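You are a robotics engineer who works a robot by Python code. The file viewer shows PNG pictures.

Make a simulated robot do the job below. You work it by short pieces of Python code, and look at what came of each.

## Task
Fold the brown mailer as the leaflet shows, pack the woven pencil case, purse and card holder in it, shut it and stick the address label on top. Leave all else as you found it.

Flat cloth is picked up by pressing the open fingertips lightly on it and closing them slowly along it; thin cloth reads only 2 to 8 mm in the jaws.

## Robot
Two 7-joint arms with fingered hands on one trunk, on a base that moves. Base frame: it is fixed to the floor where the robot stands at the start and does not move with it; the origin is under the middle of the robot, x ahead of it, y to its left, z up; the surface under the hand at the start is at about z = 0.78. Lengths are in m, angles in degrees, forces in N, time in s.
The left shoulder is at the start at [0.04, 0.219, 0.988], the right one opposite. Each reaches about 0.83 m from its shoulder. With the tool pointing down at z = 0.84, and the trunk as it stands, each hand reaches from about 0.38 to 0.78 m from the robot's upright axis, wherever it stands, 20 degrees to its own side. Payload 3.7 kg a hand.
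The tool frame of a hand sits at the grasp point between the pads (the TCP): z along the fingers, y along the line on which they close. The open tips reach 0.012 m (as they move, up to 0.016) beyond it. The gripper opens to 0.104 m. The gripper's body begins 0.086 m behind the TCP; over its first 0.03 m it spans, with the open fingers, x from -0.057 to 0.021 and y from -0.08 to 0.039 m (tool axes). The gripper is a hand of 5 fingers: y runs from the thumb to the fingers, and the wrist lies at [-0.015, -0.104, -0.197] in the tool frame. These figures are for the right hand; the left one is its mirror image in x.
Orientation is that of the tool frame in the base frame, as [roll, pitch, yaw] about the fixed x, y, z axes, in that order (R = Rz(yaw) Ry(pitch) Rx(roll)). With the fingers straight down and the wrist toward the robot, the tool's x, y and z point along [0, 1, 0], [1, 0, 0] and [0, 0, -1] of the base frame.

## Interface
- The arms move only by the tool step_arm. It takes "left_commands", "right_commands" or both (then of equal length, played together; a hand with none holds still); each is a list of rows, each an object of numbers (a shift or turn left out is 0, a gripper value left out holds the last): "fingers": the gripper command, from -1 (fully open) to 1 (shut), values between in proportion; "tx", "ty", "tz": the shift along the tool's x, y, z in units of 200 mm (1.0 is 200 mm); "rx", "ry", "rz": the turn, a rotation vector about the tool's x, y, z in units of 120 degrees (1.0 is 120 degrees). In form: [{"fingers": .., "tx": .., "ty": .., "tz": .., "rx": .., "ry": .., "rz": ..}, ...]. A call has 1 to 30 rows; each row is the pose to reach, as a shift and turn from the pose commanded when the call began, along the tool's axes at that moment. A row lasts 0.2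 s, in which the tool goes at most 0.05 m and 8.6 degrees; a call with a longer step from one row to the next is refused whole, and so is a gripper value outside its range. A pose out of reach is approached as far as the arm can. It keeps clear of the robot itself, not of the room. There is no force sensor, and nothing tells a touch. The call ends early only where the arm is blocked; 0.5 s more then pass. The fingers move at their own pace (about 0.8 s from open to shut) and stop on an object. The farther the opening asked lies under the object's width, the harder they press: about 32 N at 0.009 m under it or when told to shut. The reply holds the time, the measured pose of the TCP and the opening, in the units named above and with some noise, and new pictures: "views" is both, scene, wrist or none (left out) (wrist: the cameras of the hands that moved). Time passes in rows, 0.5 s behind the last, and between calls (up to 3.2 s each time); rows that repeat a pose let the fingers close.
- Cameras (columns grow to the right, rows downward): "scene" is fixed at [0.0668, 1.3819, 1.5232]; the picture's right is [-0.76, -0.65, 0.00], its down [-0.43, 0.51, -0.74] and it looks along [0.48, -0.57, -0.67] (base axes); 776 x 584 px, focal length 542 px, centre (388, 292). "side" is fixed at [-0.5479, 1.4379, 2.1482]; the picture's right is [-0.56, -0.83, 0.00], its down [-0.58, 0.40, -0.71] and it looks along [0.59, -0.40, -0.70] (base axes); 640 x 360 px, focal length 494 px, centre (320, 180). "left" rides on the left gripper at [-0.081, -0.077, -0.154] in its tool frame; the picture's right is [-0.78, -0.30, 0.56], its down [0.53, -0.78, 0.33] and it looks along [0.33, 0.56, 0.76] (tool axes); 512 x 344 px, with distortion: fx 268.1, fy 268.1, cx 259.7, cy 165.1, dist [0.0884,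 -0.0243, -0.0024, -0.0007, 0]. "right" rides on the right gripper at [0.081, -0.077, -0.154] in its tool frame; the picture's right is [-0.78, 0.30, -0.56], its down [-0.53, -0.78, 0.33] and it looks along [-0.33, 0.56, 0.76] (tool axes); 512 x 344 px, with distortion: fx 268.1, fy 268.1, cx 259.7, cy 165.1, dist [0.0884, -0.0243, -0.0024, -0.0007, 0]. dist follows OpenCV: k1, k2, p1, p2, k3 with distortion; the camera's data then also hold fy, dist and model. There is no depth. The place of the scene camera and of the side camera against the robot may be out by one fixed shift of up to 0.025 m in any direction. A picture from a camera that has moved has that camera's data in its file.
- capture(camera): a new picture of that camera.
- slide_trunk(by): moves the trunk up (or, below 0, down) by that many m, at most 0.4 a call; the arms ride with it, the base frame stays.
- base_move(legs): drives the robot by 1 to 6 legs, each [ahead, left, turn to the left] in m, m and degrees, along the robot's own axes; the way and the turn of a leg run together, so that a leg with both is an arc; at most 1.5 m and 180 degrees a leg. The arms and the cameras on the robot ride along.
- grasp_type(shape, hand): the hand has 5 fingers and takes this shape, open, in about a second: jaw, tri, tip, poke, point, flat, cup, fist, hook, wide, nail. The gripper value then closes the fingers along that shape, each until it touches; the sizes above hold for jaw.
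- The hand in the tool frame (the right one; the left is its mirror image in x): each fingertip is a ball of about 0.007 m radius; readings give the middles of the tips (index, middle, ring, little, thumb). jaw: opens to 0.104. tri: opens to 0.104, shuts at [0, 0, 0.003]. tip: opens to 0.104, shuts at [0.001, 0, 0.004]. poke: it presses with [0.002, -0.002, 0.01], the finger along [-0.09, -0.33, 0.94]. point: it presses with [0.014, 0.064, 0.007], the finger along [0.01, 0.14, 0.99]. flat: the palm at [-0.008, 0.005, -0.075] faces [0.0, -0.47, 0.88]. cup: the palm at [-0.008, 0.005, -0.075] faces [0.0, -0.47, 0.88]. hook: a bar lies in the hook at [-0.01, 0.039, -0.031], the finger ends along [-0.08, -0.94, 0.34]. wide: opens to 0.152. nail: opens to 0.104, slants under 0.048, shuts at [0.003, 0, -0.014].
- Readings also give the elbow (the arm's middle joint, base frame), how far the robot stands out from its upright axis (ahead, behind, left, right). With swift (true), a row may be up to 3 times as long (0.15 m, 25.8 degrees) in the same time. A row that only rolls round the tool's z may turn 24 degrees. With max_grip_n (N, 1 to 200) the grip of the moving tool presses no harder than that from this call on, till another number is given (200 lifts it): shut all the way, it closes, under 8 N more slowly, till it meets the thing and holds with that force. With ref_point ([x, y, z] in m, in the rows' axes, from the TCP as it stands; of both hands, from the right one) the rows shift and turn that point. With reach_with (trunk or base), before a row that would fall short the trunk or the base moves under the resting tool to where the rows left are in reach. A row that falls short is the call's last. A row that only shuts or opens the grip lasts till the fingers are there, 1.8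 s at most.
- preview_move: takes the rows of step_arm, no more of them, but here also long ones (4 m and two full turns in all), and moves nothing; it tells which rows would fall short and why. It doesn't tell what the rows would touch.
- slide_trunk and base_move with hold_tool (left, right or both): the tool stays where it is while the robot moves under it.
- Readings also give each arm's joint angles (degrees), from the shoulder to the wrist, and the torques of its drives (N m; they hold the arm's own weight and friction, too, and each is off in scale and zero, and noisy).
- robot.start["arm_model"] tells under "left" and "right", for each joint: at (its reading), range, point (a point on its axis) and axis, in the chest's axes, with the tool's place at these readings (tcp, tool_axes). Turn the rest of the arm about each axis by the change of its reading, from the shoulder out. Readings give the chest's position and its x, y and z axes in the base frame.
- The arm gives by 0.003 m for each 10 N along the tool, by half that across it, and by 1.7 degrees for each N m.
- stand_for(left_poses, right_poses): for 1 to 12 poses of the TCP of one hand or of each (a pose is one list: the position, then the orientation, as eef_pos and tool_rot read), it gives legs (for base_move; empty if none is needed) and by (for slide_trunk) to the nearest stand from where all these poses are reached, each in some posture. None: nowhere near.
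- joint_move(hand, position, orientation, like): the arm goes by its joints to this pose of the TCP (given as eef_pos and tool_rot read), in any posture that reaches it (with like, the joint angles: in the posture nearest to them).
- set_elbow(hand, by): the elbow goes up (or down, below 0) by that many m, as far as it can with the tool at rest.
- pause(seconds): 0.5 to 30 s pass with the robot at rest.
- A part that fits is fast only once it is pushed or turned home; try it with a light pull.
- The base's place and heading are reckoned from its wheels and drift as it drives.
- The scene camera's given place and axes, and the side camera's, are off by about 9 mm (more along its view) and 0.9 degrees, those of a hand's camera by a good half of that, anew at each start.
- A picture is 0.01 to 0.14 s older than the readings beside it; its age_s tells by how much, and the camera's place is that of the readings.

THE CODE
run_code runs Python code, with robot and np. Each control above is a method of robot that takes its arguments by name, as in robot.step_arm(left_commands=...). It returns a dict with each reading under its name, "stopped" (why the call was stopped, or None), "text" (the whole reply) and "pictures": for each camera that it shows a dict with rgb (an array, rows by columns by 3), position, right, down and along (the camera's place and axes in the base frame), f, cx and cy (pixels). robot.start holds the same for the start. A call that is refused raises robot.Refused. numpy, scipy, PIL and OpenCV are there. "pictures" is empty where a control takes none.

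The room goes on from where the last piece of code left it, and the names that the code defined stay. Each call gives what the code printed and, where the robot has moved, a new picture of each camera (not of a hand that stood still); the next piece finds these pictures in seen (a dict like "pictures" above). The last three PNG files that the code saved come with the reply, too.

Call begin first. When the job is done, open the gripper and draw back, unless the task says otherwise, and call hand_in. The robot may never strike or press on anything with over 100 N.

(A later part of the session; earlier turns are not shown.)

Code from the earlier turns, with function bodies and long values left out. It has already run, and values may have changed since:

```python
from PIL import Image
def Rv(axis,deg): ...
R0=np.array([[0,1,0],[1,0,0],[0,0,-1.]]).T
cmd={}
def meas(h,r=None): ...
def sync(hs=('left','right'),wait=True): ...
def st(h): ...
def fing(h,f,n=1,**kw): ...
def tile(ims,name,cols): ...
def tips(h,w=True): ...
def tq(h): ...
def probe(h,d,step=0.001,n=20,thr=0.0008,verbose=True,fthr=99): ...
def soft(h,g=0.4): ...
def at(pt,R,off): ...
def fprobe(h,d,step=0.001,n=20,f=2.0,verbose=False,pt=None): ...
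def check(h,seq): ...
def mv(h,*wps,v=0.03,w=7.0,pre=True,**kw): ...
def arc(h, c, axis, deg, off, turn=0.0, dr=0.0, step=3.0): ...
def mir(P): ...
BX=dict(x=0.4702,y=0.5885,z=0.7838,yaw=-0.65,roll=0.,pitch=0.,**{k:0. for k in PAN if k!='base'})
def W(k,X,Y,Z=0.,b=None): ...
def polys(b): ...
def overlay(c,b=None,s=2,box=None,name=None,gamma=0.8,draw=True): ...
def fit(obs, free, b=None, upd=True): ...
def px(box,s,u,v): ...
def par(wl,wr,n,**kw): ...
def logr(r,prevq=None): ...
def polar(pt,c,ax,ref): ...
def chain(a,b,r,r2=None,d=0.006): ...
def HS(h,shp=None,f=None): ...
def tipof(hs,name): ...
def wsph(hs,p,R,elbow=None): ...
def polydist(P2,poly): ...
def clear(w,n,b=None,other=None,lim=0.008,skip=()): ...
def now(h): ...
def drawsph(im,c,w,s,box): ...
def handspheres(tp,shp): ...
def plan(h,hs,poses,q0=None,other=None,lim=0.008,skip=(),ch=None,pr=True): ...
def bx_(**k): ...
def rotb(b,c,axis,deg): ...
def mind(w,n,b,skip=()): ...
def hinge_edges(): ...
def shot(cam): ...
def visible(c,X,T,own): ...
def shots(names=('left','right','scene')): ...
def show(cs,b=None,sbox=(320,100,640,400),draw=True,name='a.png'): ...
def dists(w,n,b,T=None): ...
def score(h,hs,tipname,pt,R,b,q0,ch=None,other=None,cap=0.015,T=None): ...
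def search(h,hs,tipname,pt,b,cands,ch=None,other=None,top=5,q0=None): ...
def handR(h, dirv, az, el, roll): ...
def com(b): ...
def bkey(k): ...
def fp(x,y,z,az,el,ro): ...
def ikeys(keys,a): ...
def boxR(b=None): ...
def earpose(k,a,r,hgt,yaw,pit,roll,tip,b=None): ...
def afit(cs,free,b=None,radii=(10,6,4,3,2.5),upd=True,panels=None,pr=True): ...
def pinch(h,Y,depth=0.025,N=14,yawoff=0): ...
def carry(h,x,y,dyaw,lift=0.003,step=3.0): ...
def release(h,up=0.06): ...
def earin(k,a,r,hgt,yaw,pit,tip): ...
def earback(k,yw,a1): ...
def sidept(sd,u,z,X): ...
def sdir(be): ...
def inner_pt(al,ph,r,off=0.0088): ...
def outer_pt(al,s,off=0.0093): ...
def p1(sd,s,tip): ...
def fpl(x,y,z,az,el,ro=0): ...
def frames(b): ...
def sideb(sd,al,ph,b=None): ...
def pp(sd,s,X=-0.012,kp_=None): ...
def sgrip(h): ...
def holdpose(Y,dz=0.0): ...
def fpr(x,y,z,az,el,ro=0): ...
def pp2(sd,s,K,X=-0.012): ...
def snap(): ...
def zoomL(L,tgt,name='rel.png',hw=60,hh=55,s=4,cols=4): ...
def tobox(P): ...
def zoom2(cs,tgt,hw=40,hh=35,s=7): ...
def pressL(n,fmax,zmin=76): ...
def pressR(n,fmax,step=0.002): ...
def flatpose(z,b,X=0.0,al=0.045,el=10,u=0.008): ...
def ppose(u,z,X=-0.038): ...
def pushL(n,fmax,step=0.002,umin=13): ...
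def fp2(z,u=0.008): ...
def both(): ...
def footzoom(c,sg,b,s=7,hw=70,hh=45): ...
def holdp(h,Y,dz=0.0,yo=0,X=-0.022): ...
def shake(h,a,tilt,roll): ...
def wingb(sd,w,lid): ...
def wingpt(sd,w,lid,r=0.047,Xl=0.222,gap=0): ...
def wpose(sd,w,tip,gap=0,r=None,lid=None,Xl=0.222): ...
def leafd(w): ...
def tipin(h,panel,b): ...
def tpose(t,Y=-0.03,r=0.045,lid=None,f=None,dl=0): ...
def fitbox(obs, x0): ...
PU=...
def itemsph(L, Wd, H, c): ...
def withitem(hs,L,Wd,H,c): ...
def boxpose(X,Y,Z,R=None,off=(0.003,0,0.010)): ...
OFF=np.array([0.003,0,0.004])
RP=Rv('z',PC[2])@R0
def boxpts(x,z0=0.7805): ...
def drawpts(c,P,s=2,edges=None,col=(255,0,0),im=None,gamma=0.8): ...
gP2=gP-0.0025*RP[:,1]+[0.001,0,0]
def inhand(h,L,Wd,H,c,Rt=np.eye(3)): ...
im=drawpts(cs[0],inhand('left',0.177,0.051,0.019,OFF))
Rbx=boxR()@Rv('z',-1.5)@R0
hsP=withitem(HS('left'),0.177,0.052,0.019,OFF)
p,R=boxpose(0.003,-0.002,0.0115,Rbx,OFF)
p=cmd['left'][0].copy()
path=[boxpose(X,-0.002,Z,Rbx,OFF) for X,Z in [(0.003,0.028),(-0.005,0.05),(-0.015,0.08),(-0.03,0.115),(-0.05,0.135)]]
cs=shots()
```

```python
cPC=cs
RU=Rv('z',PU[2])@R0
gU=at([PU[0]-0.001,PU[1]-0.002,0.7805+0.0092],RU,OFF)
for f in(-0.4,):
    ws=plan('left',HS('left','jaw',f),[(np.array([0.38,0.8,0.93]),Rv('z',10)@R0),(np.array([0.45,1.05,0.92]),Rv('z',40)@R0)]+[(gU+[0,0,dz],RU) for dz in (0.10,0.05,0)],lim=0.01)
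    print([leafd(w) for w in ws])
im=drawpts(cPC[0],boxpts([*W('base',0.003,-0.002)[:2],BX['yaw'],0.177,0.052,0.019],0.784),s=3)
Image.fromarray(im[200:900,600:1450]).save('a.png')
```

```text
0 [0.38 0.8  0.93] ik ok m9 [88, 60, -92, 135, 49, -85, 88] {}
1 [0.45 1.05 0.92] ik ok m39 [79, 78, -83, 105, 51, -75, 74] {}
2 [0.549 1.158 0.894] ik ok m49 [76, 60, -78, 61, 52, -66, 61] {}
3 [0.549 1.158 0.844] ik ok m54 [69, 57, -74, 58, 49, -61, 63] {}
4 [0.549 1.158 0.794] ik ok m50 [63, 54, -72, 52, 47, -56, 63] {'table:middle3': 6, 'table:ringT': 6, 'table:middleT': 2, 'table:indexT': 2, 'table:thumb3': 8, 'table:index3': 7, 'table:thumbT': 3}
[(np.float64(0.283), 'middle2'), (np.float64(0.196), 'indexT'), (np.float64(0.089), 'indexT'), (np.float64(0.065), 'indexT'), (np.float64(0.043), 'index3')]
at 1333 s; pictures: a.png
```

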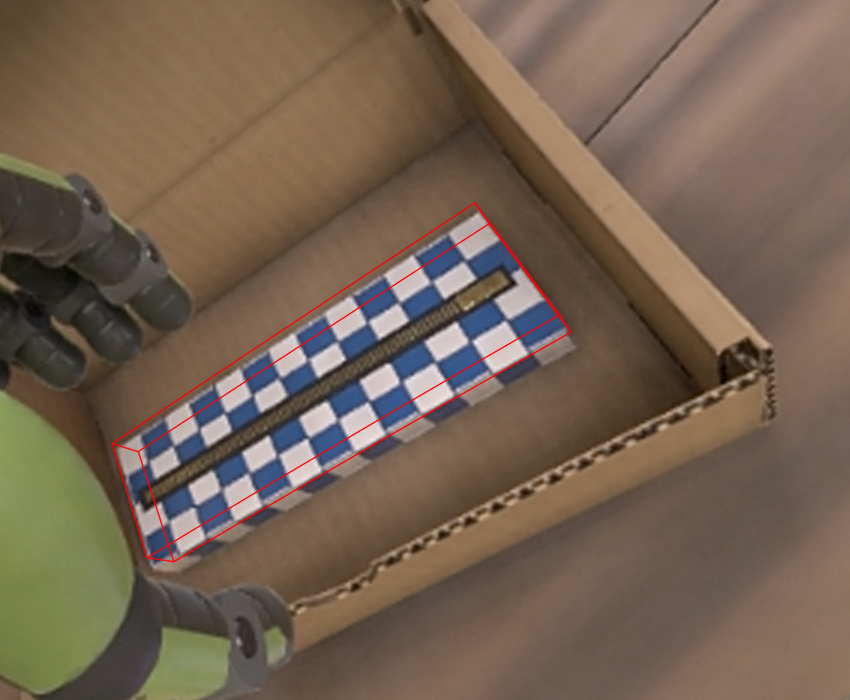

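```python
mv('left',(np.array([0.39,0.62,0.94]),Rv('z',-8)@R0),(np.array([0.40,0.8,0.94]),Rv('z',10)@R0),(np.array([0.47,1.05,0.92]),Rv('z',40)@R0,-0.5),(gU+[0,0,0.10],RU,-0.5),(gU+[0,0,0.04],RU,-0.5))
c=shot('left')
Image.fromarray(drawpts(c,boxpts(PU))).save('a.png')
print(leafd(now('left')))
```

```text
left pos [0.5488 1.1602 0.8316] rot [-180.     0.1  141.8] err mm [ 0.   2.2 -2.1] deg 0.1 w 0.0781 q [76, 58, -89, 59, 55, -57, 67]
(np.float64(0.058), 'indexT')
at 1338 s; pictures: scene, left, side, a.png
```

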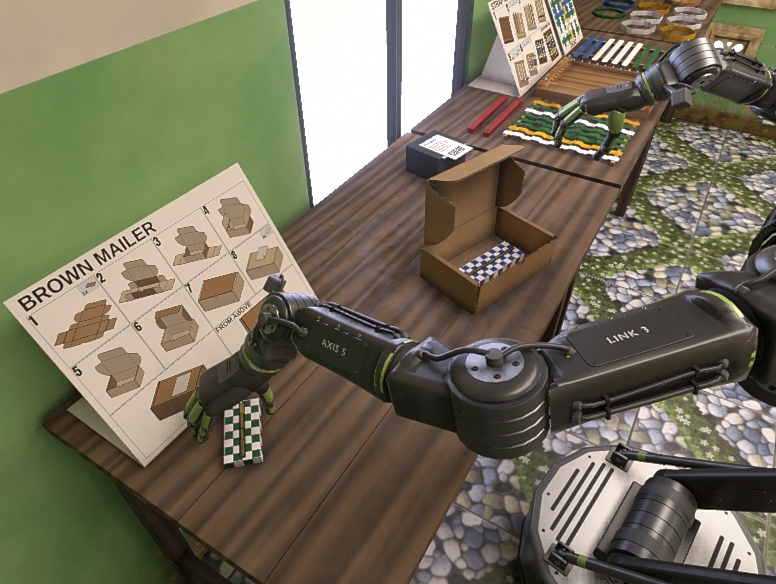

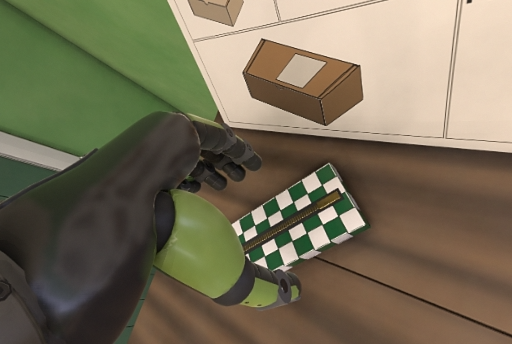

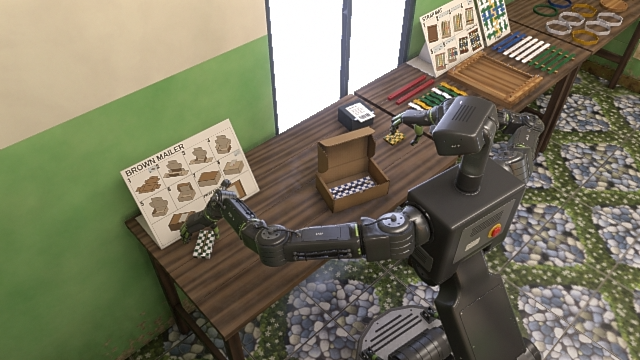

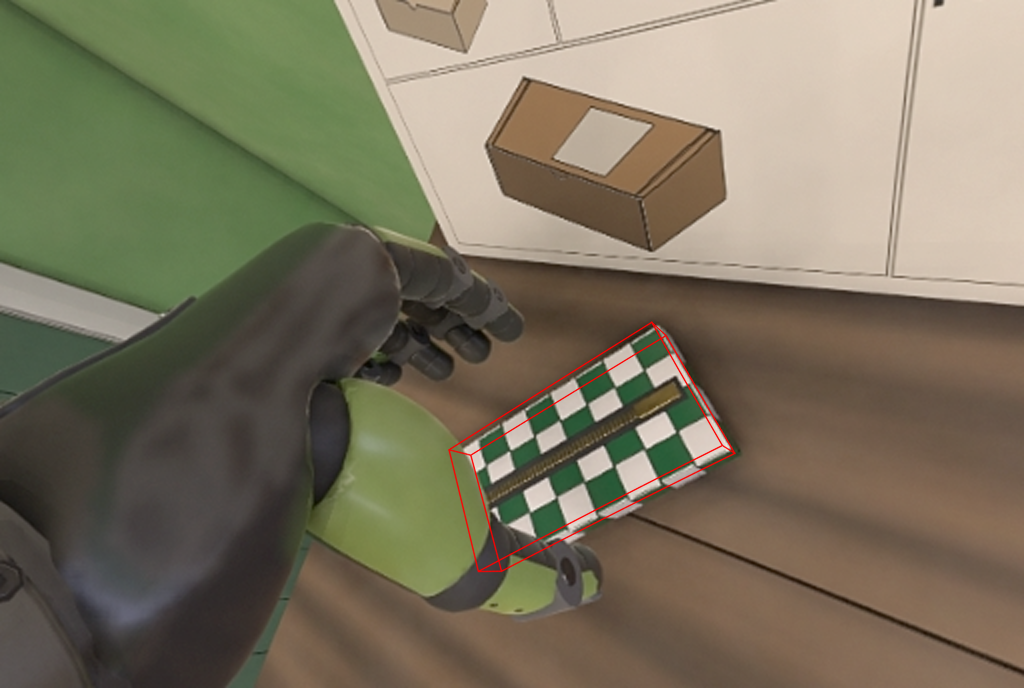

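```python
def settle(h,p,R,n=2,v=0.004):
    # go to pose, then take out the steady error
    mv(h,(p,R),v=v,quiet=True)
    for i in range(n):
        e=meas(h)[0]-p
        if np.linalg.norm(e)<0.0006: break
        mv(h,(cmd[h][0]-np.clip(e,-0.003,0.003),R),quiet=True)
    st(h)
gU2=at([PU[0],PU[1],0.7805+0.0092],RU,OFF)-0.003*RU[:,1]-0.002*RU[:,0]
mv('left',(gU2+[0,0,0.008],RU,-0.45),v=0.01)
settle('left',gU2,RU)
fing('left',-0.25,1,max_grip_n=15)
fing('left',0.3,3,max_grip_n=15); st('left'); print(tips('left'))
mv('left',(cmd['left'][0]+[-0.003,-0.002,0.02],RU),v=0.008)
mv('left',(gU2+[-0.02,-0.02,0.07],RU),v=0.02)
c=shot('left')
Image.fromarray(drawpts(c,inhand('left',0.109,0.052,0.016,[0.003,0,0.005]))).save('a.png')
```

```text
left pos [0.5468 1.1575 0.8021] rot [-180.     0.1  141.8] err mm [-2.7  1.1  0.4] deg 0.1 w 0.0756 q [72, 56, -89, 56, 54, -54, 69]
left pos [0.5497 1.1574 0.7942] rot [180.    0.1 141.7] err mm [-1.2  0.   0.7] deg 0.2 w 0.0756 q [71, 55, -88, 54, 54, -53, 68]
left pos [0.5496 1.1574 0.7942] rot [180.    0.1 141.7] err mm [-1.3  0.   0.7] deg 0.2 w 0.0479 q [71, 55, -88, 55, 54, -53, 69]
[[0.5738 1.178  0.7903]
 [0.5601 1.1887 0.7905]
 [0.5479 1.1984 0.7944]
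 [0.5326 1.206  0.8061]
 [0.5303 1.1307 0.7906]]
left pos [0.5463 1.1549 0.8139] rot [-180.     0.1  141.8] err mm [-1.6 -0.5  0.4] deg 0.1 w 0.0475 q [74, 57, -89, 58, 54, -56, 69]
left pos [0.529  1.1358 0.8648] rot [180.    0.1 141.7] err mm [-0.5 -0.6  1.1] deg 0.2 w 0.0472 q [78, 64, -87, 72, 52, -65, 72]
at 1346 s; pictures: scene, left, side, a.png
```

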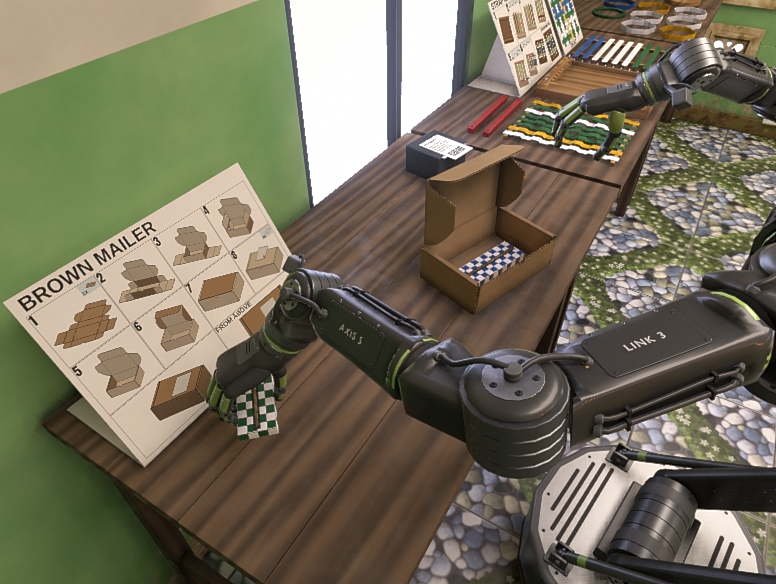

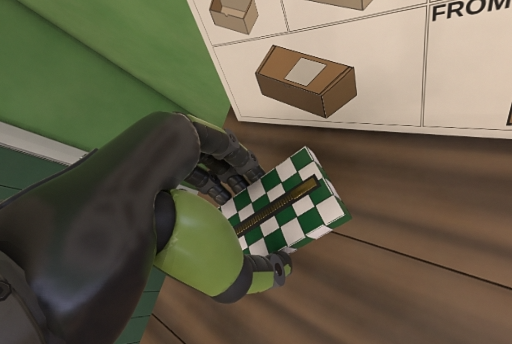

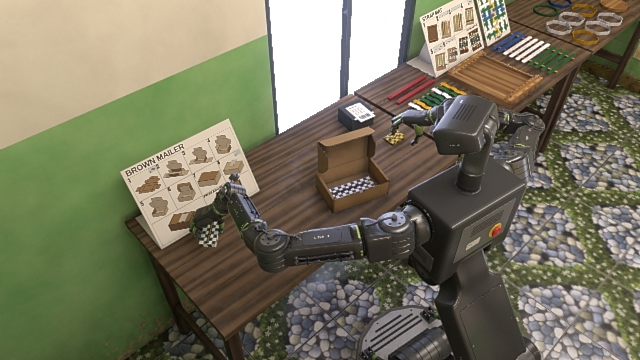

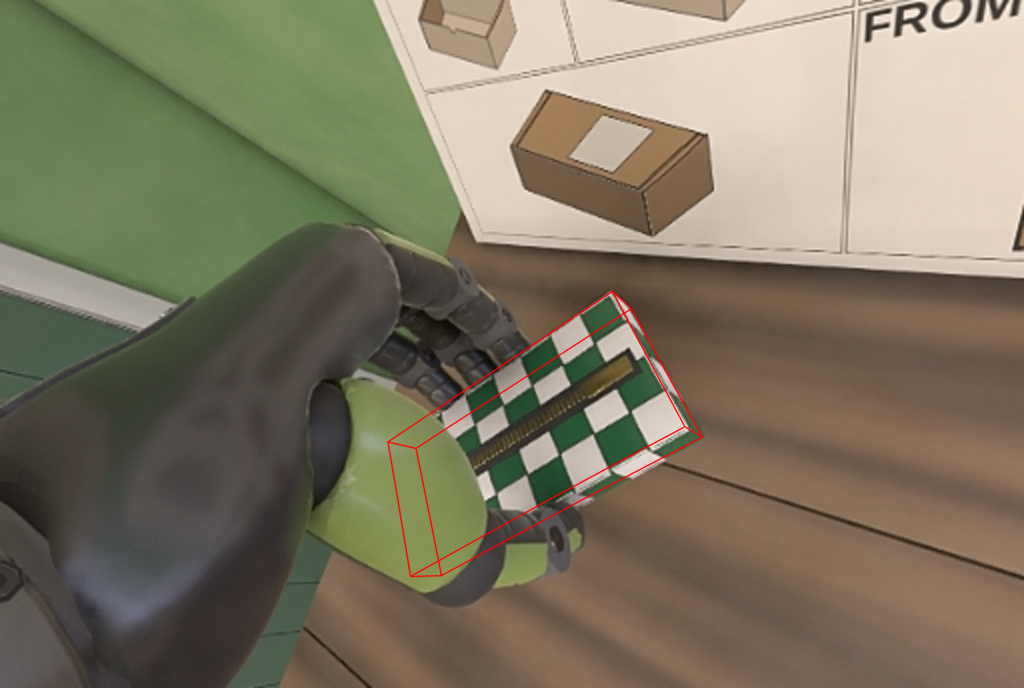

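```python
OFU=np.array([0.003,0,0.0137-0.008])
mv('left',(np.array([0.47,1.05,0.93]),Rv('z',40)@R0),(np.array([0.40,0.8,0.94]),Rv('z',10)@R0),boxpose(-0.045,0.0,0.125,Rbx,OFU),v=0.028)
path=[boxpose(X,0.0,Z,Rbx,OFU) for X,Z in [(-0.03,0.11),(-0.02,0.09),(-0.012,0.07),(-0.003,0.05),(0.001,0.036)]]
hsU=withitem(HS('left'),0.109,0.052,0.016,OFU)
ws=plan('left',hsU,path,lim=0.012,other=now('right'))
mv('left',*path,v=0.012)
cs=shots(); show(cs,name='a.png',draw=False)
```

```text
left pos [0.4236 0.589  0.915 ] rot [179.8   0.   79.1] err mm [-0.6 -2.6  0.5] deg 0.2 w 0.0472 q [84, 23, -90, 113, 47, -84, 82]
0 [0.439 0.589 0.9  ] ik ok m35 [84, 23, -93, 109, 46, -79, 81] {}
1 [0.449 0.587 0.88 ] ik ok m37 [80, 22, -92, 106, 43, -78, 79] {}
2 [0.457 0.586 0.86 ] ik ok m38 [76, 22, -91, 103, 40, -77, 77] {}
3 [0.466 0.585 0.84 ] ik ok m39 [72, 21, -89, 100, 37, -76, 74] {}
4 [0.47  0.584 0.826] ik ok m40 [69, 20, -87, 98, 35, -75, 72] {'B:middle1': 12, 'B:middle2': 12, 'lid:middle1': 12, 'lid:middle2': 12}
left pos [0.4685 0.5831 0.8256] rot [179.8   0.   79.2] err mm [-1.1 -0.9  0.1] deg 0.3 w 0.0472 q [75, 20, -95, 98, 38, -72, 78]
at 1355 s; pictures: scene, left, side, a.png
```

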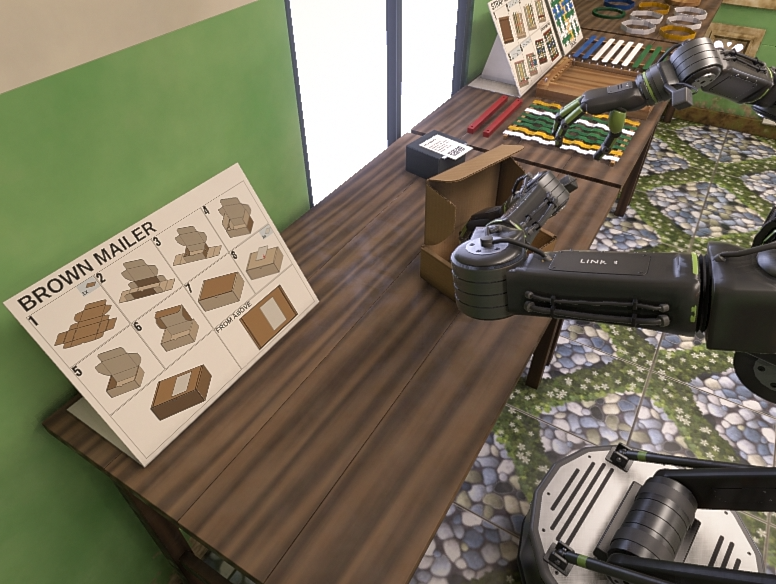

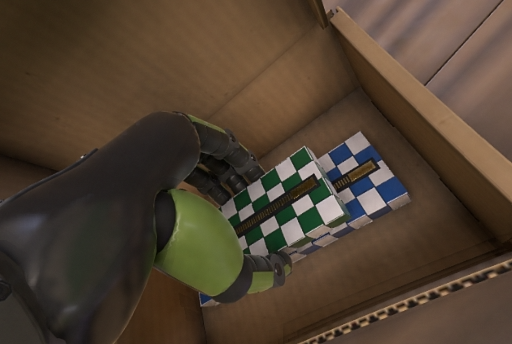

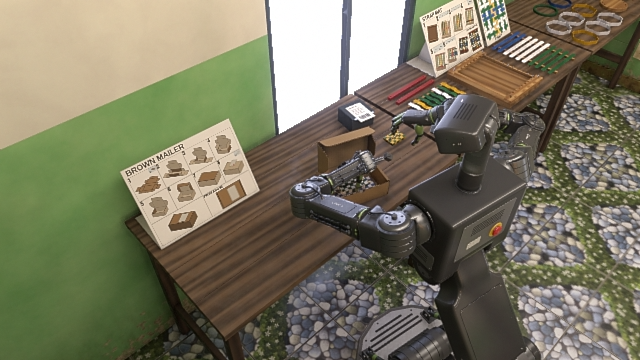

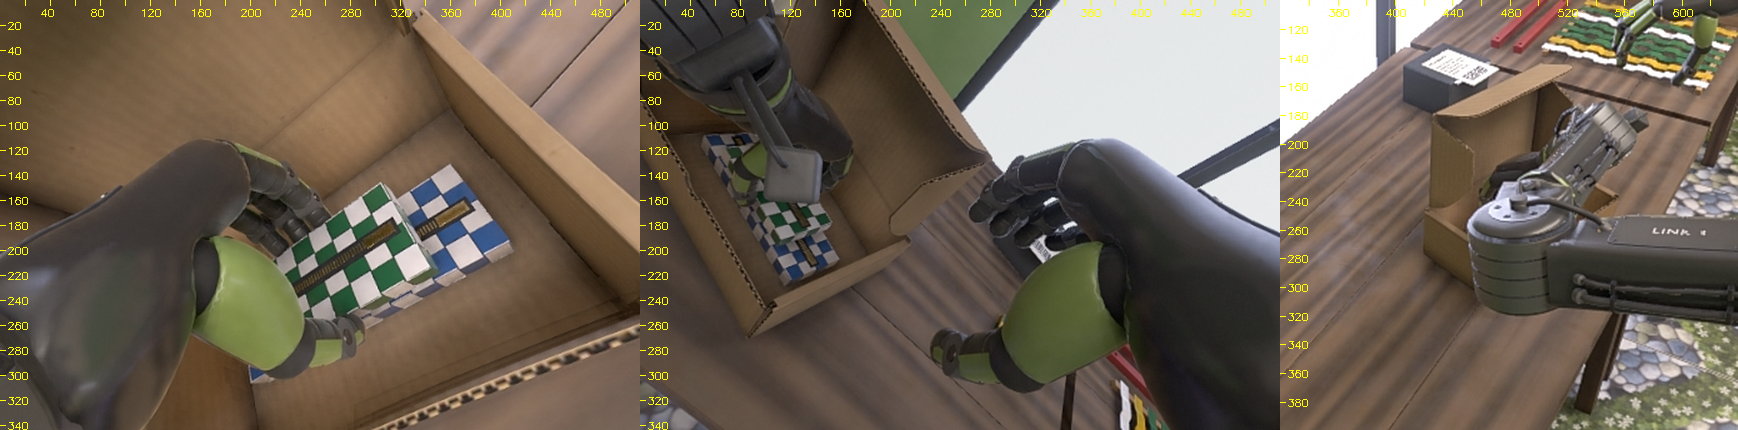

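```python
mv('left',(cmd['left'][0]+[0.002,0,-0.003],None),v=0.004)
fprobe('left',[0,0,-1],0.001,6,1.5,verbose=True)
st('left')
fing('left',-0.05,2); fing('left',-0.25,3); st('left')
path=[boxpose(X,0.0,Z,Rbx,OFU) for X,Z in [(0.002,0.048),(-0.008,0.07),(-0.018,0.09),(-0.03,0.115),(-0.05,0.135)]]
mv('left',*path,v=0.015)
cs=shots(); show(cs,name='a.png',draw=False)
```

```text
left pos [0.4721 0.5839 0.8229] rot [179.8   0.   79.2] err mm [ 0.5 -0.1  0.4] deg 0.3 w 0.0472 q [75, 20, -95, 97, 38, -71, 78]
[0.4708 0.584  0.8196] [ 0.1  0.2 -0.4]
[0.4719 0.5837 0.8189] [-0.5  0.3  0.6]
[0.4711 0.5836 0.8178] [-0.5  0.2  0.5]
[0.4715 0.5838 0.8172] [ 0.9 -0.5 -1. ]
[0.471  0.5845 0.8161] [-0.1  0.1 -0.1]
[0.4709 0.5845 0.816 ] [ 0.4 -0.3 -0.4]
left no touch [-0.4, 0.6, 0.5, -1.0, -0.1, -0.4]
left pos [0.4709 0.5845 0.816 ] rot [179.8   0.   79.2] err mm [-0.7  0.5  1.5] deg 0.3 w 0.0465 q [74, 20, -95, 97, 37, -70, 78]
left pos [0.4709 0.5845 0.8161] rot [179.8   0.   79.2] err mm [-0.7  0.5  1.6] deg 0.3 w 0.065 q [74, 20, -95, 97, 37, -70, 78]
left pos [0.4186 0.5922 0.9255] rot [179.7   0.   79.2] err mm [-0.7 -0.2  1. ] deg 0.3 w 0.065 q [85, 24, -89, 114, 49, -85, 82]
at 1364 s; pictures: scene, left, side, a.png
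```

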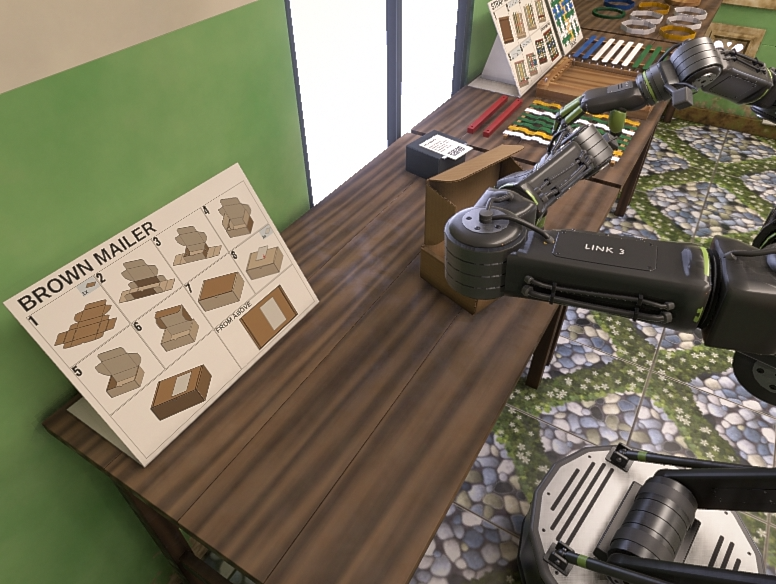

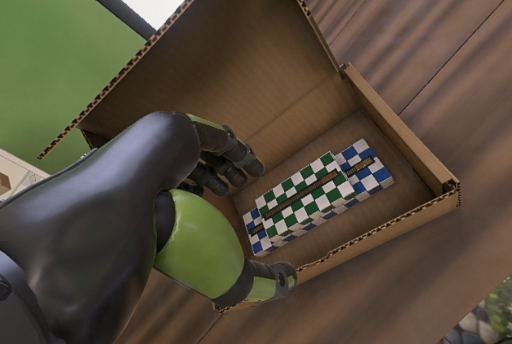

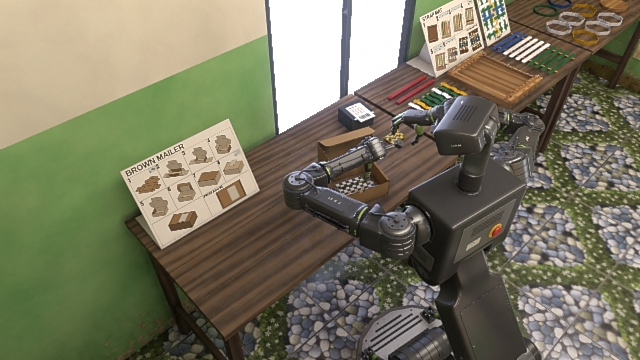

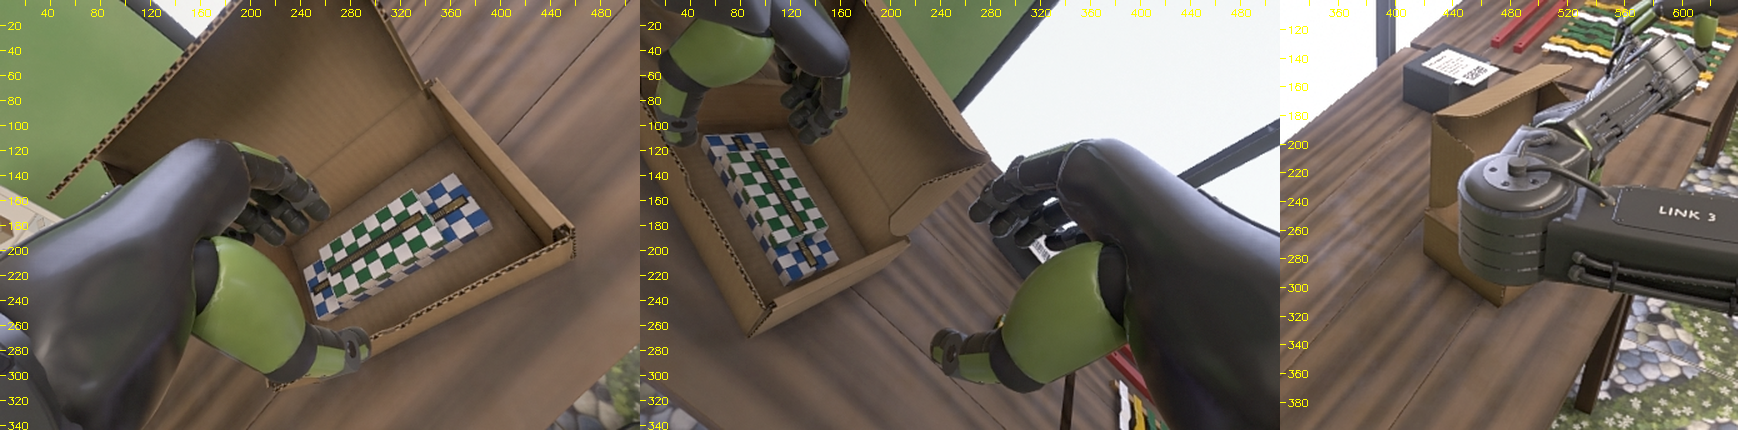

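```python
mv('left',(np.array([0.37,0.66,0.97]),Rv('z',-10)@R0),(np.array([0.38,0.86,1.0]),Rv('z',-15)@R0))
ps=[(np.array([0.45,0.30,0.98]),Rv('z',10)@R0),(np.array([0.56,0.22,0.90]),Rv('z',0)@R0),(np.array([0.62,0.20,0.87]),Rv('z',0)@R0)]
ws=plan('right',HS('right','jaw',-0.7),ps,lim=0.03)
mv('right',(*ps[0],-0.7),ps[1]); c1=shot('right'); cS=shot('scene')
mv('right',ps[2]); c2=shot('right')
tile([overlay(c,s=1.8,draw=False) for c in(c1,c2)],'a.png',2)
print(c1['i'],c2['i'],cS['i'])
```

```text
left pos [0.3784 0.8618 1.0003] rot [179.8   0.1  75. ] err mm [-1.6  1.8  0.3] deg 0.2 w 0.065 q [87, 79, -76, 130, 74, -70, 40]
0 [0.45 0.3  0.98] ik ok m30 [68, 67, -57, 114, 67, -73, 33] {}
1 [0.56 0.22 0.9 ] ik ok m55 [65, 56, -62, 81, 61, -60, 24] {}
2 [0.62 0.2  0.87] ik ok m54 [68, 44, -61, 56, 64, -55, 9] {}
right pos [0.5599 0.2204 0.8982] rot [-179.8   -0.1   90.1] err mm [-0.1  0.4 -1.8] deg 0.2 w 0.0865 q [59, 54, -52, 81, 58, -64, 21]
right pos [0.6192 0.2001 0.8681] rot [-179.8   -0.1   90. ] err mm [-0.8  0.1 -1.9] deg 0.2 w 0.0865 q [63, 43, -52, 57, 59, -58, 7]
476 478 477
at 1371 s; pictures: scene, right, left, side, a.png
```

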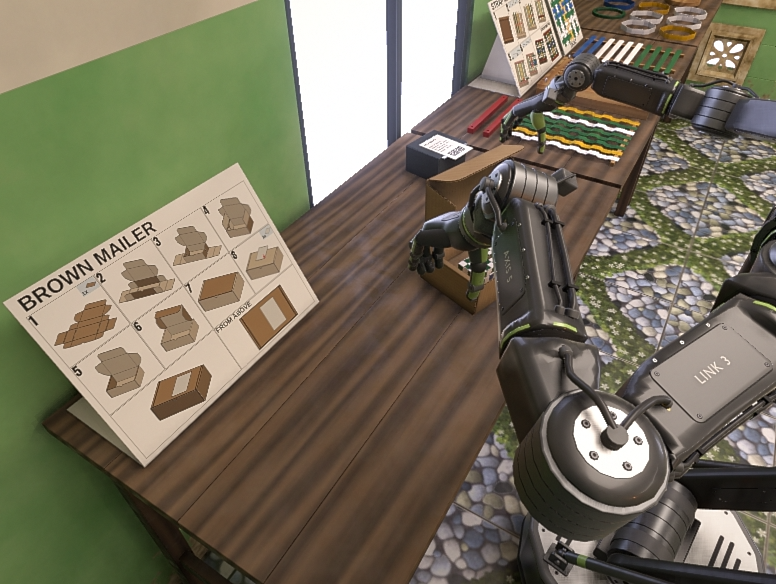

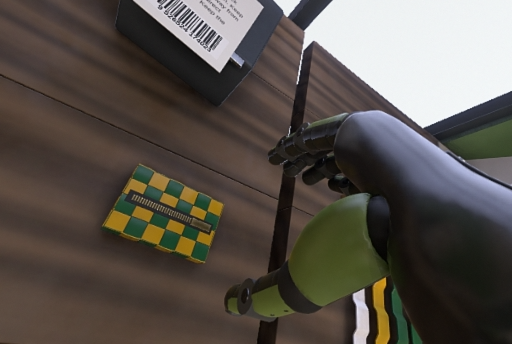

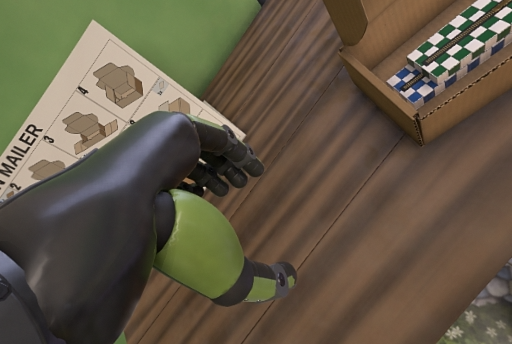

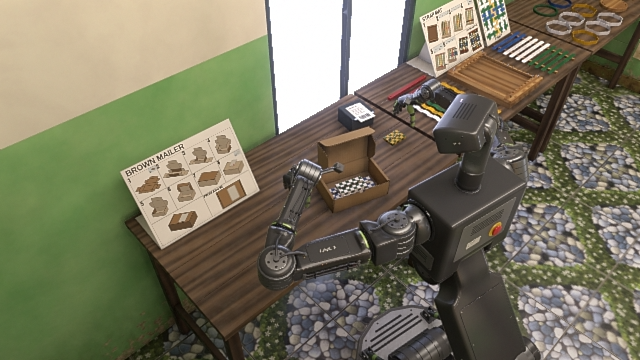

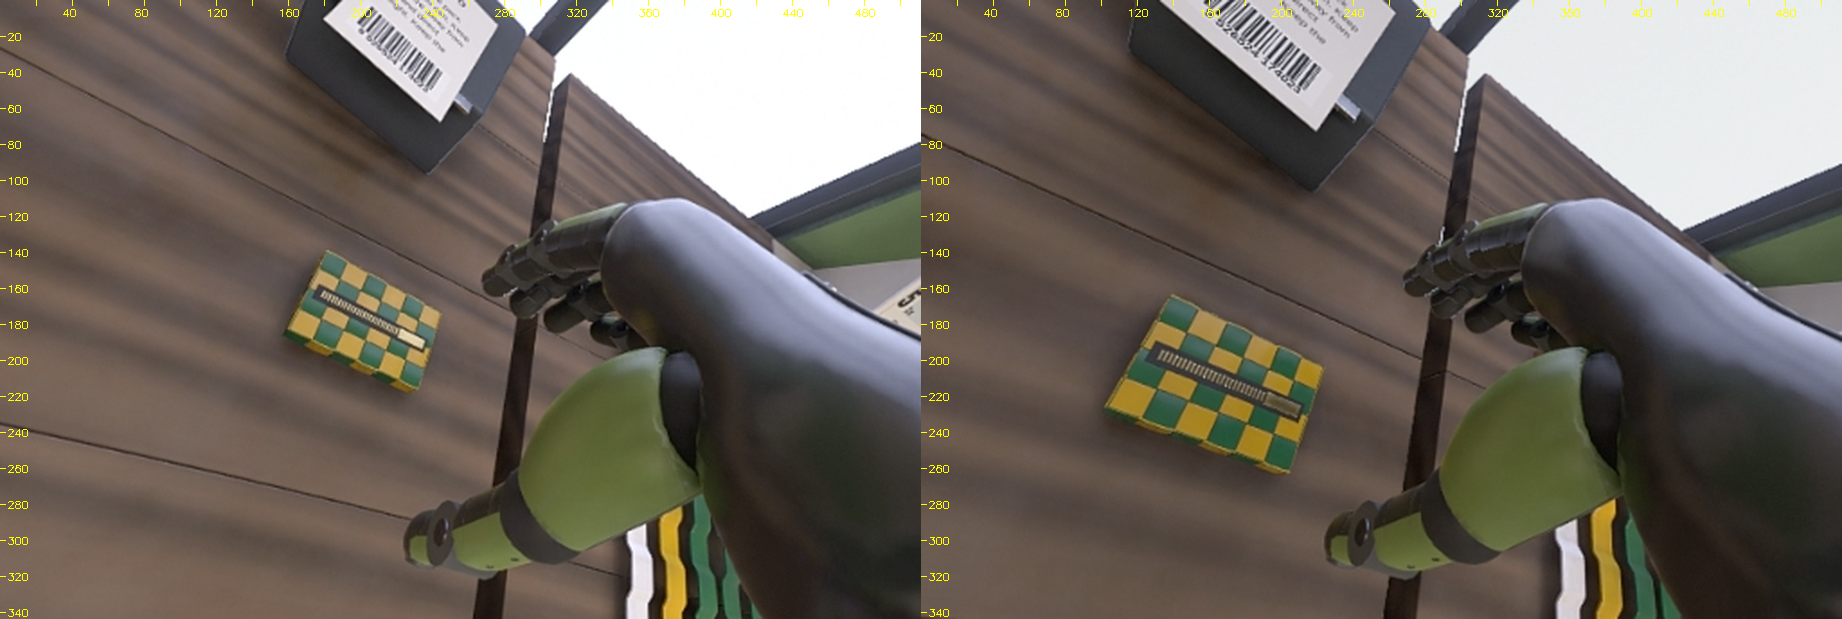

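```python
a=overlay(c1,s=7,box=(140,125,270,230),draw=False); b=overlay(c2,s=7,box=(95,160,225,265),draw=False)
tile([a,b],'a.png',2)
```

```text
at 1371 s; pictures: a.png
```

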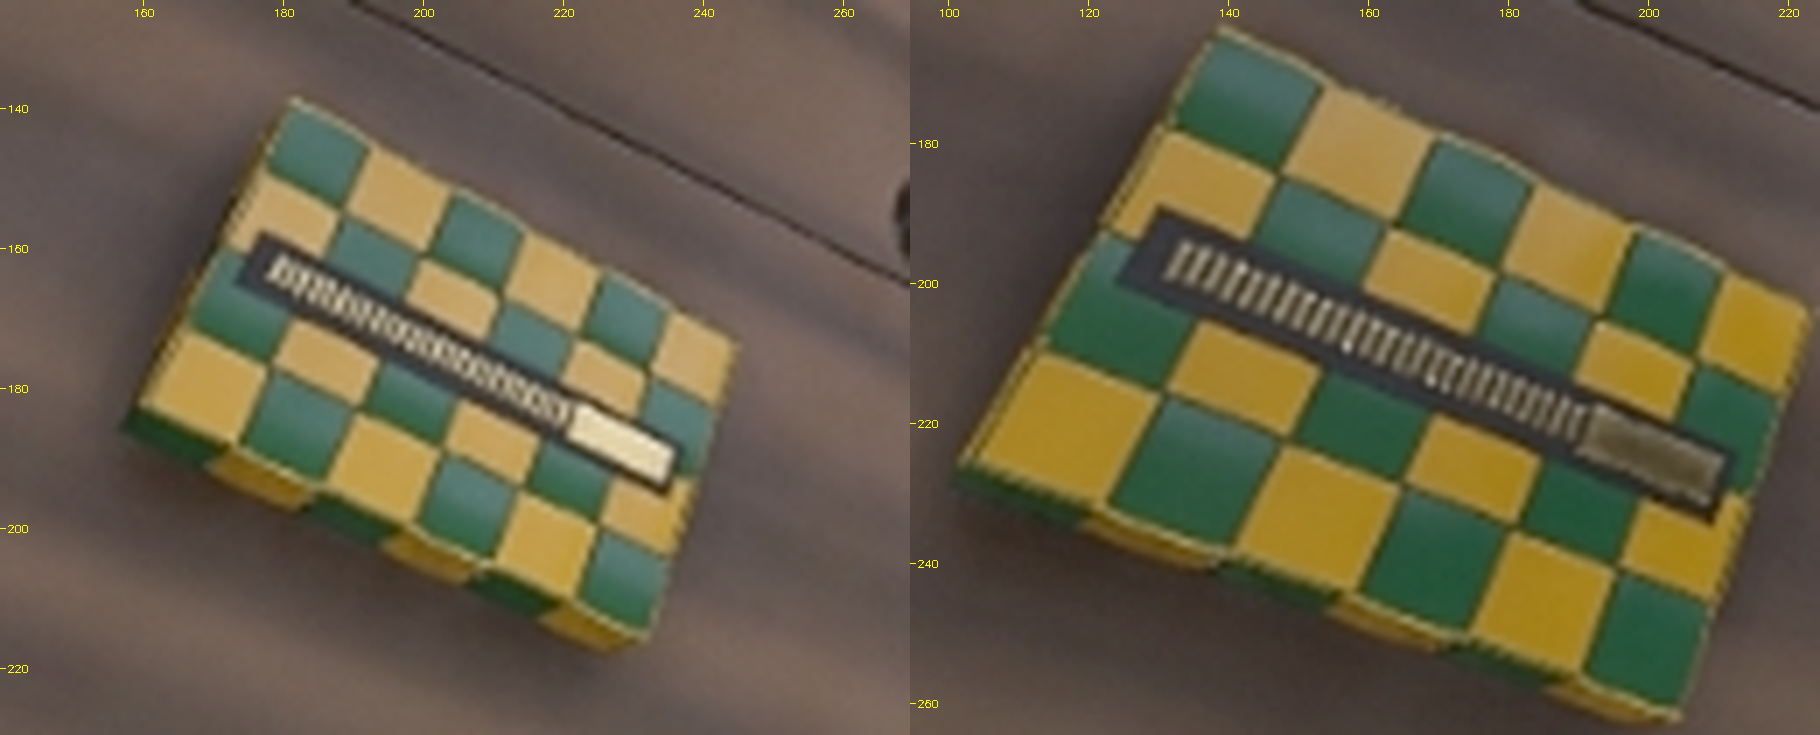

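```python
obs=[(476,1,1,1,181.1,138.3),(476,-1,1,1,245.4,174.0),(476,-1,-1,1,232.4,215.7),(476,1,-1,1,159.1,182.0),(476,1,-1,0,156.7,185.7),
(478,1,1,1,138.9,163.3),(478,-1,1,1,223.4,204.1),(478,-1,-1,1,204.9,261.9),(478,1,-1,1,101.4,225.6),(478,1,-1,0,100.3,228.4)]
CH=fitbox(obs,[0.62,0.26,10,0.085,0.06,0.012])
OFC=np.array([-0.003,0,0.004])
RC=Rv('z',CH[2])@R0
gC=at([CH[0],CH[1],0.7805+0.0085],RC,OFC)
ws=plan('right',HS('right','jaw',-0.5),[(gC+[0,0,dz],RC) for dz in (0.06,0.03,0)],lim=0.005)
print([w[0][:,0].max() for w in ws])
```

```text
[0.6151 0.2437 5.1212 0.0813 0.0531 0.0142] [0.9 0.3 0.6 0.8 1.6 0.4 0.9 0.6 1.2 0.7]
0 [0.615 0.247 0.853] ik ok m58 [61, 42, -54, 63, 58, -57, 9] {}
1 [0.615 0.247 0.823] ik ok m58 [59, 40, -55, 60, 58, -53, 8] {}
2 [0.615 0.247 0.793] ik ok m55 [57, 39, -55, 57, 58, -50, 7] {'table:indexT': 2, 'table:middleT': 1, 'table:thumbT': 2}
[np.float64(0.676659609302612), np.float64(0.676659609302612), np.float64(0.676659609302612)]
at 1371 s; pictures: none, as the robot has not moved
```

```python
gC[2]=0.7933
mv('right',(gC+[0,0,0.05],RC,-0.45),(gC+[0,0,0.03],RC,-0.45),v=0.02)
c=shot('right'); im1=drawpts(c,boxpts(CH),s=1.5)
mv('right',(gC+[0,0,0.007],RC,-0.45),v=0.008)
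settle('right',gC,RC)
fing('right',-0.25,1,max_grip_n=15)
fing('right',0.3,3,max_grip_n=15); st('right'); print(tips('right')); zC=meas('right')[0][2]-0.7805
mv('right',(cmd['right'][0]+[0,0,0.02],RC),v=0.008)
mv('right',(gC+[-0.03,0,0.07],RC),v=0.02)
c=shot('right'); OFC=np.array([-0.003,0,zC-0.0071])
tile([im1,drawpts(c,inhand('right',0.0813,0.053,0.0142,OFC),s=1.5)],'a.png',2)
```

```text
right pos [0.6149 0.2466 0.8222] rot [-179.8   -0.2   95.1] err mm [ 0.1 -0.1 -1.1] deg 0.3 w 0.0766 q [60, 41, -56, 60, 59, -53, 8]
right pos [0.614  0.2459 0.8003] rot [-179.8   -0.3   95.1] err mm [-0.8 -0.8  0. ] deg 0.4 w 0.0766 q [58, 40, -56, 57, 59, -50, 7]
right pos [0.6129 0.2462 0.7927] rot [-179.8   -0.2   95.1] err mm [-0.4  0.6 -1.4] deg 0.3 w 0.0766 q [57, 39, -56, 57, 59, -49, 7]
right pos [0.6131 0.2465 0.7926] rot [-179.8   -0.2   95.1] err mm [-0.2  0.9 -1.5] deg 0.3 w 0.0482 q [57, 39, -56, 57, 59, -49, 7]
[[0.645  0.2558 0.7894]
 [0.646  0.2386 0.788 ]
 [0.647  0.222  0.7922]
 [0.6446 0.206  0.8044]
 [0.581  0.2445 0.7895]]
right pos [0.6125 0.2459 0.8145] rot [-179.8   -0.2   95.1] err mm [-0.8  0.3  0.4] deg 0.3 w 0.0478 q [58, 41, -55, 59, 59, -52, 8]
right pos [0.5836 0.2454 0.8629] rot [-179.8   -0.2   95. ] err mm [-1.2 -1.3 -0.4] deg 0.3 w 0.0478 q [58, 48, -54, 74, 58, -59, 15]
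at 1380 s; pictures: scene, right, side, a.png
```

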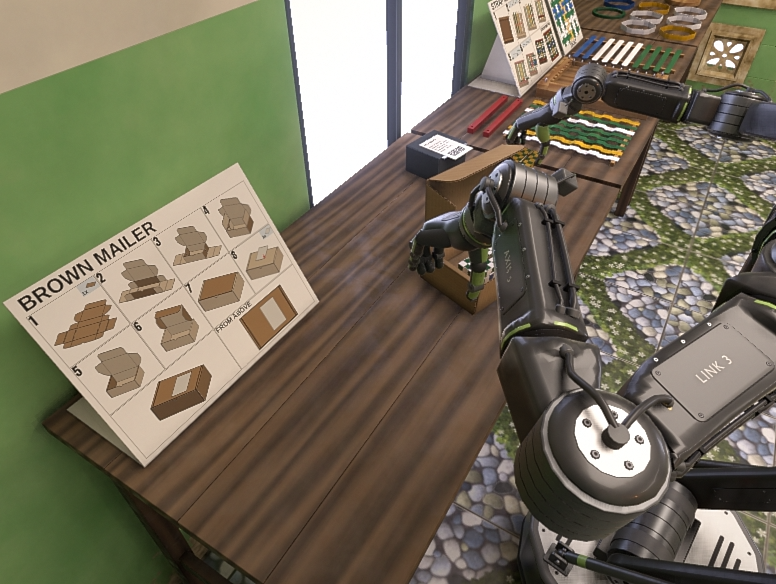

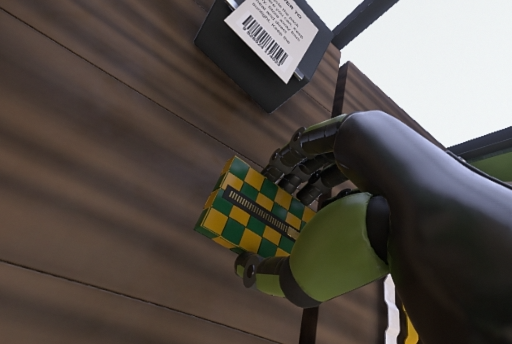

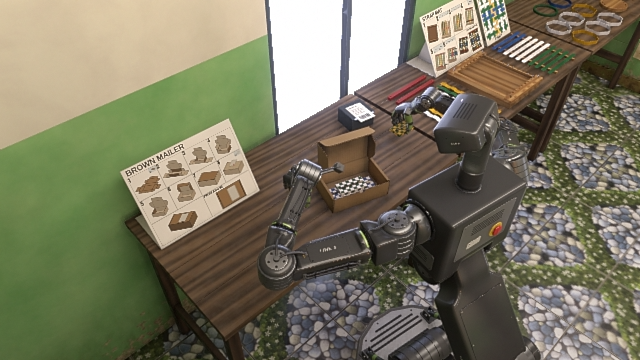

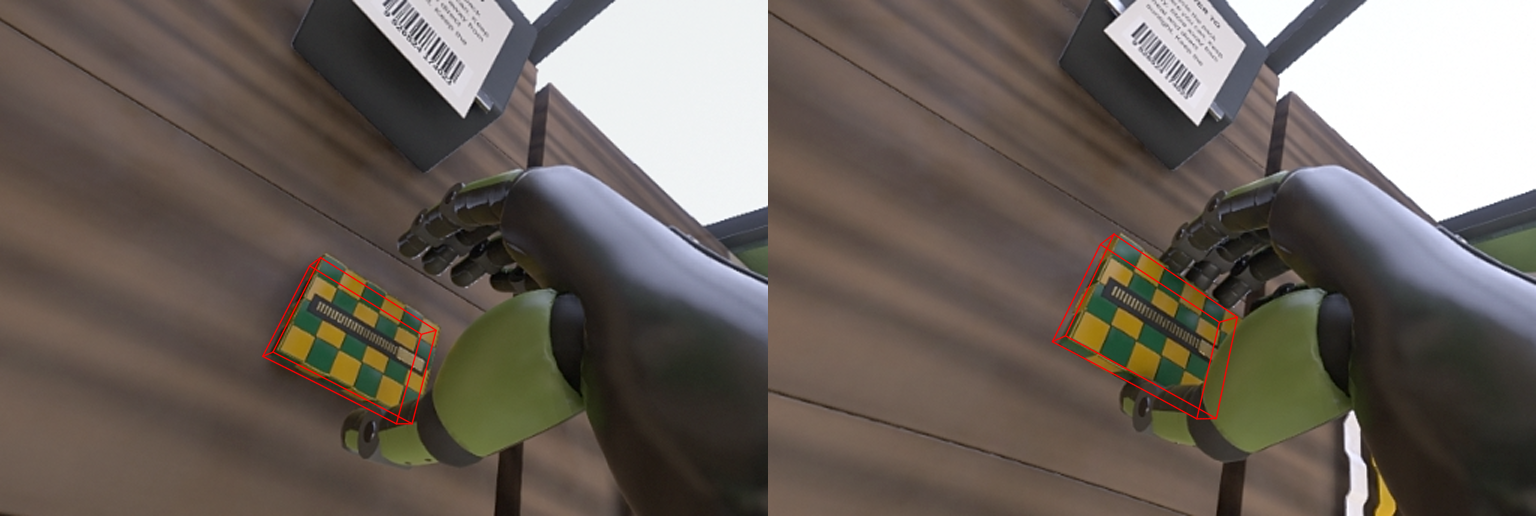

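```python
Rbx2=boxR()@R0
hsC=withitem(HS('right'),0.0813,0.053,0.0142,OFC)
path=[(np.array([0.46,0.28,0.93]),Rv('z',3)@R0),(np.array([0.385,0.40,0.94]),Rv('z',-3)@R0),boxpose(-0.06,-0.08,0.135,Rbx2,OFC)]+[boxpose(X,0.0,Z,Rbx2,OFC) for X,Z in [(-0.045,0.125),(-0.03,0.11),(-0.018,0.09),(-0.008,0.07),(-0.001,0.052)]]
ws=plan('right',hsC,path,lim=0.02,other=now('left'))
```

```text
0 [0.46 0.28 0.93] ik ok m32 [58, 67, -55, 112, 58, -69, 39] {}
1 [0.385 0.4   0.94 ] ik ok m11 [80, 58, -82, 133, 50, -85, 78] {}
2 [0.397 0.521 0.924] ik ok m21 [97, 29, -103, 123, 53, -88, 106] {'wR:ring2': 18, 'wR:middle1': 15, 'wR:middle2': 15, 'wR:ring1': 18}
3 [0.425 0.597 0.914] ik ok m29 [96, 14, -104, 108, 55, -86, 107] {}
4 [0.44  0.595 0.899] ik ok m29 [92, 15, -102, 105, 52, -86, 104] {}
5 [0.452 0.593 0.879] ik ok m30 [87, 15, -101, 102, 48, -85, 101] {}
6 [0.462 0.591 0.859] ik ok m30 [82, 15, -99, 99, 44, -85, 99] {}
7 [0.469 0.59  0.841] ik ok m31 [78, 15, -97, 96, 40, -84, 96] {'B:middle1': 20, 'B:middle2': 19, 'lid:middle1': 15, 'lid:middle2': 15}
at 1380 s; pictures: none, as the robot has not moved
```

```python
path[1]=(np.array([0.39,0.40,0.93]),Rv('z',0)@R0); path[2]=boxpose(-0.065,-0.08,0.13,Rbx2,OFC)
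mv('right',*path[:4],v=0.025)
mv('right',*path[4:],v=0.012)
cs=shots(); show(cs,name='a.png',draw=False)
```

```text
right pos [0.4256 0.5993 0.9139] rot [179.8  -0.1  80.5] err mm [0.3 1.8 0.1] deg 0.2 w 0.0478 q [71, 15, -77, 108, 36, -105, 89]
right pos [0.4675 0.5922 0.8402] rot [179.9   0.   80.5] err mm [-1.2  2.  -0.6] deg 0.1 w 0.0476 q [66, 16, -82, 98, 31, -92, 86]
at 1386 s; pictures: scene, right, side, a.png
```

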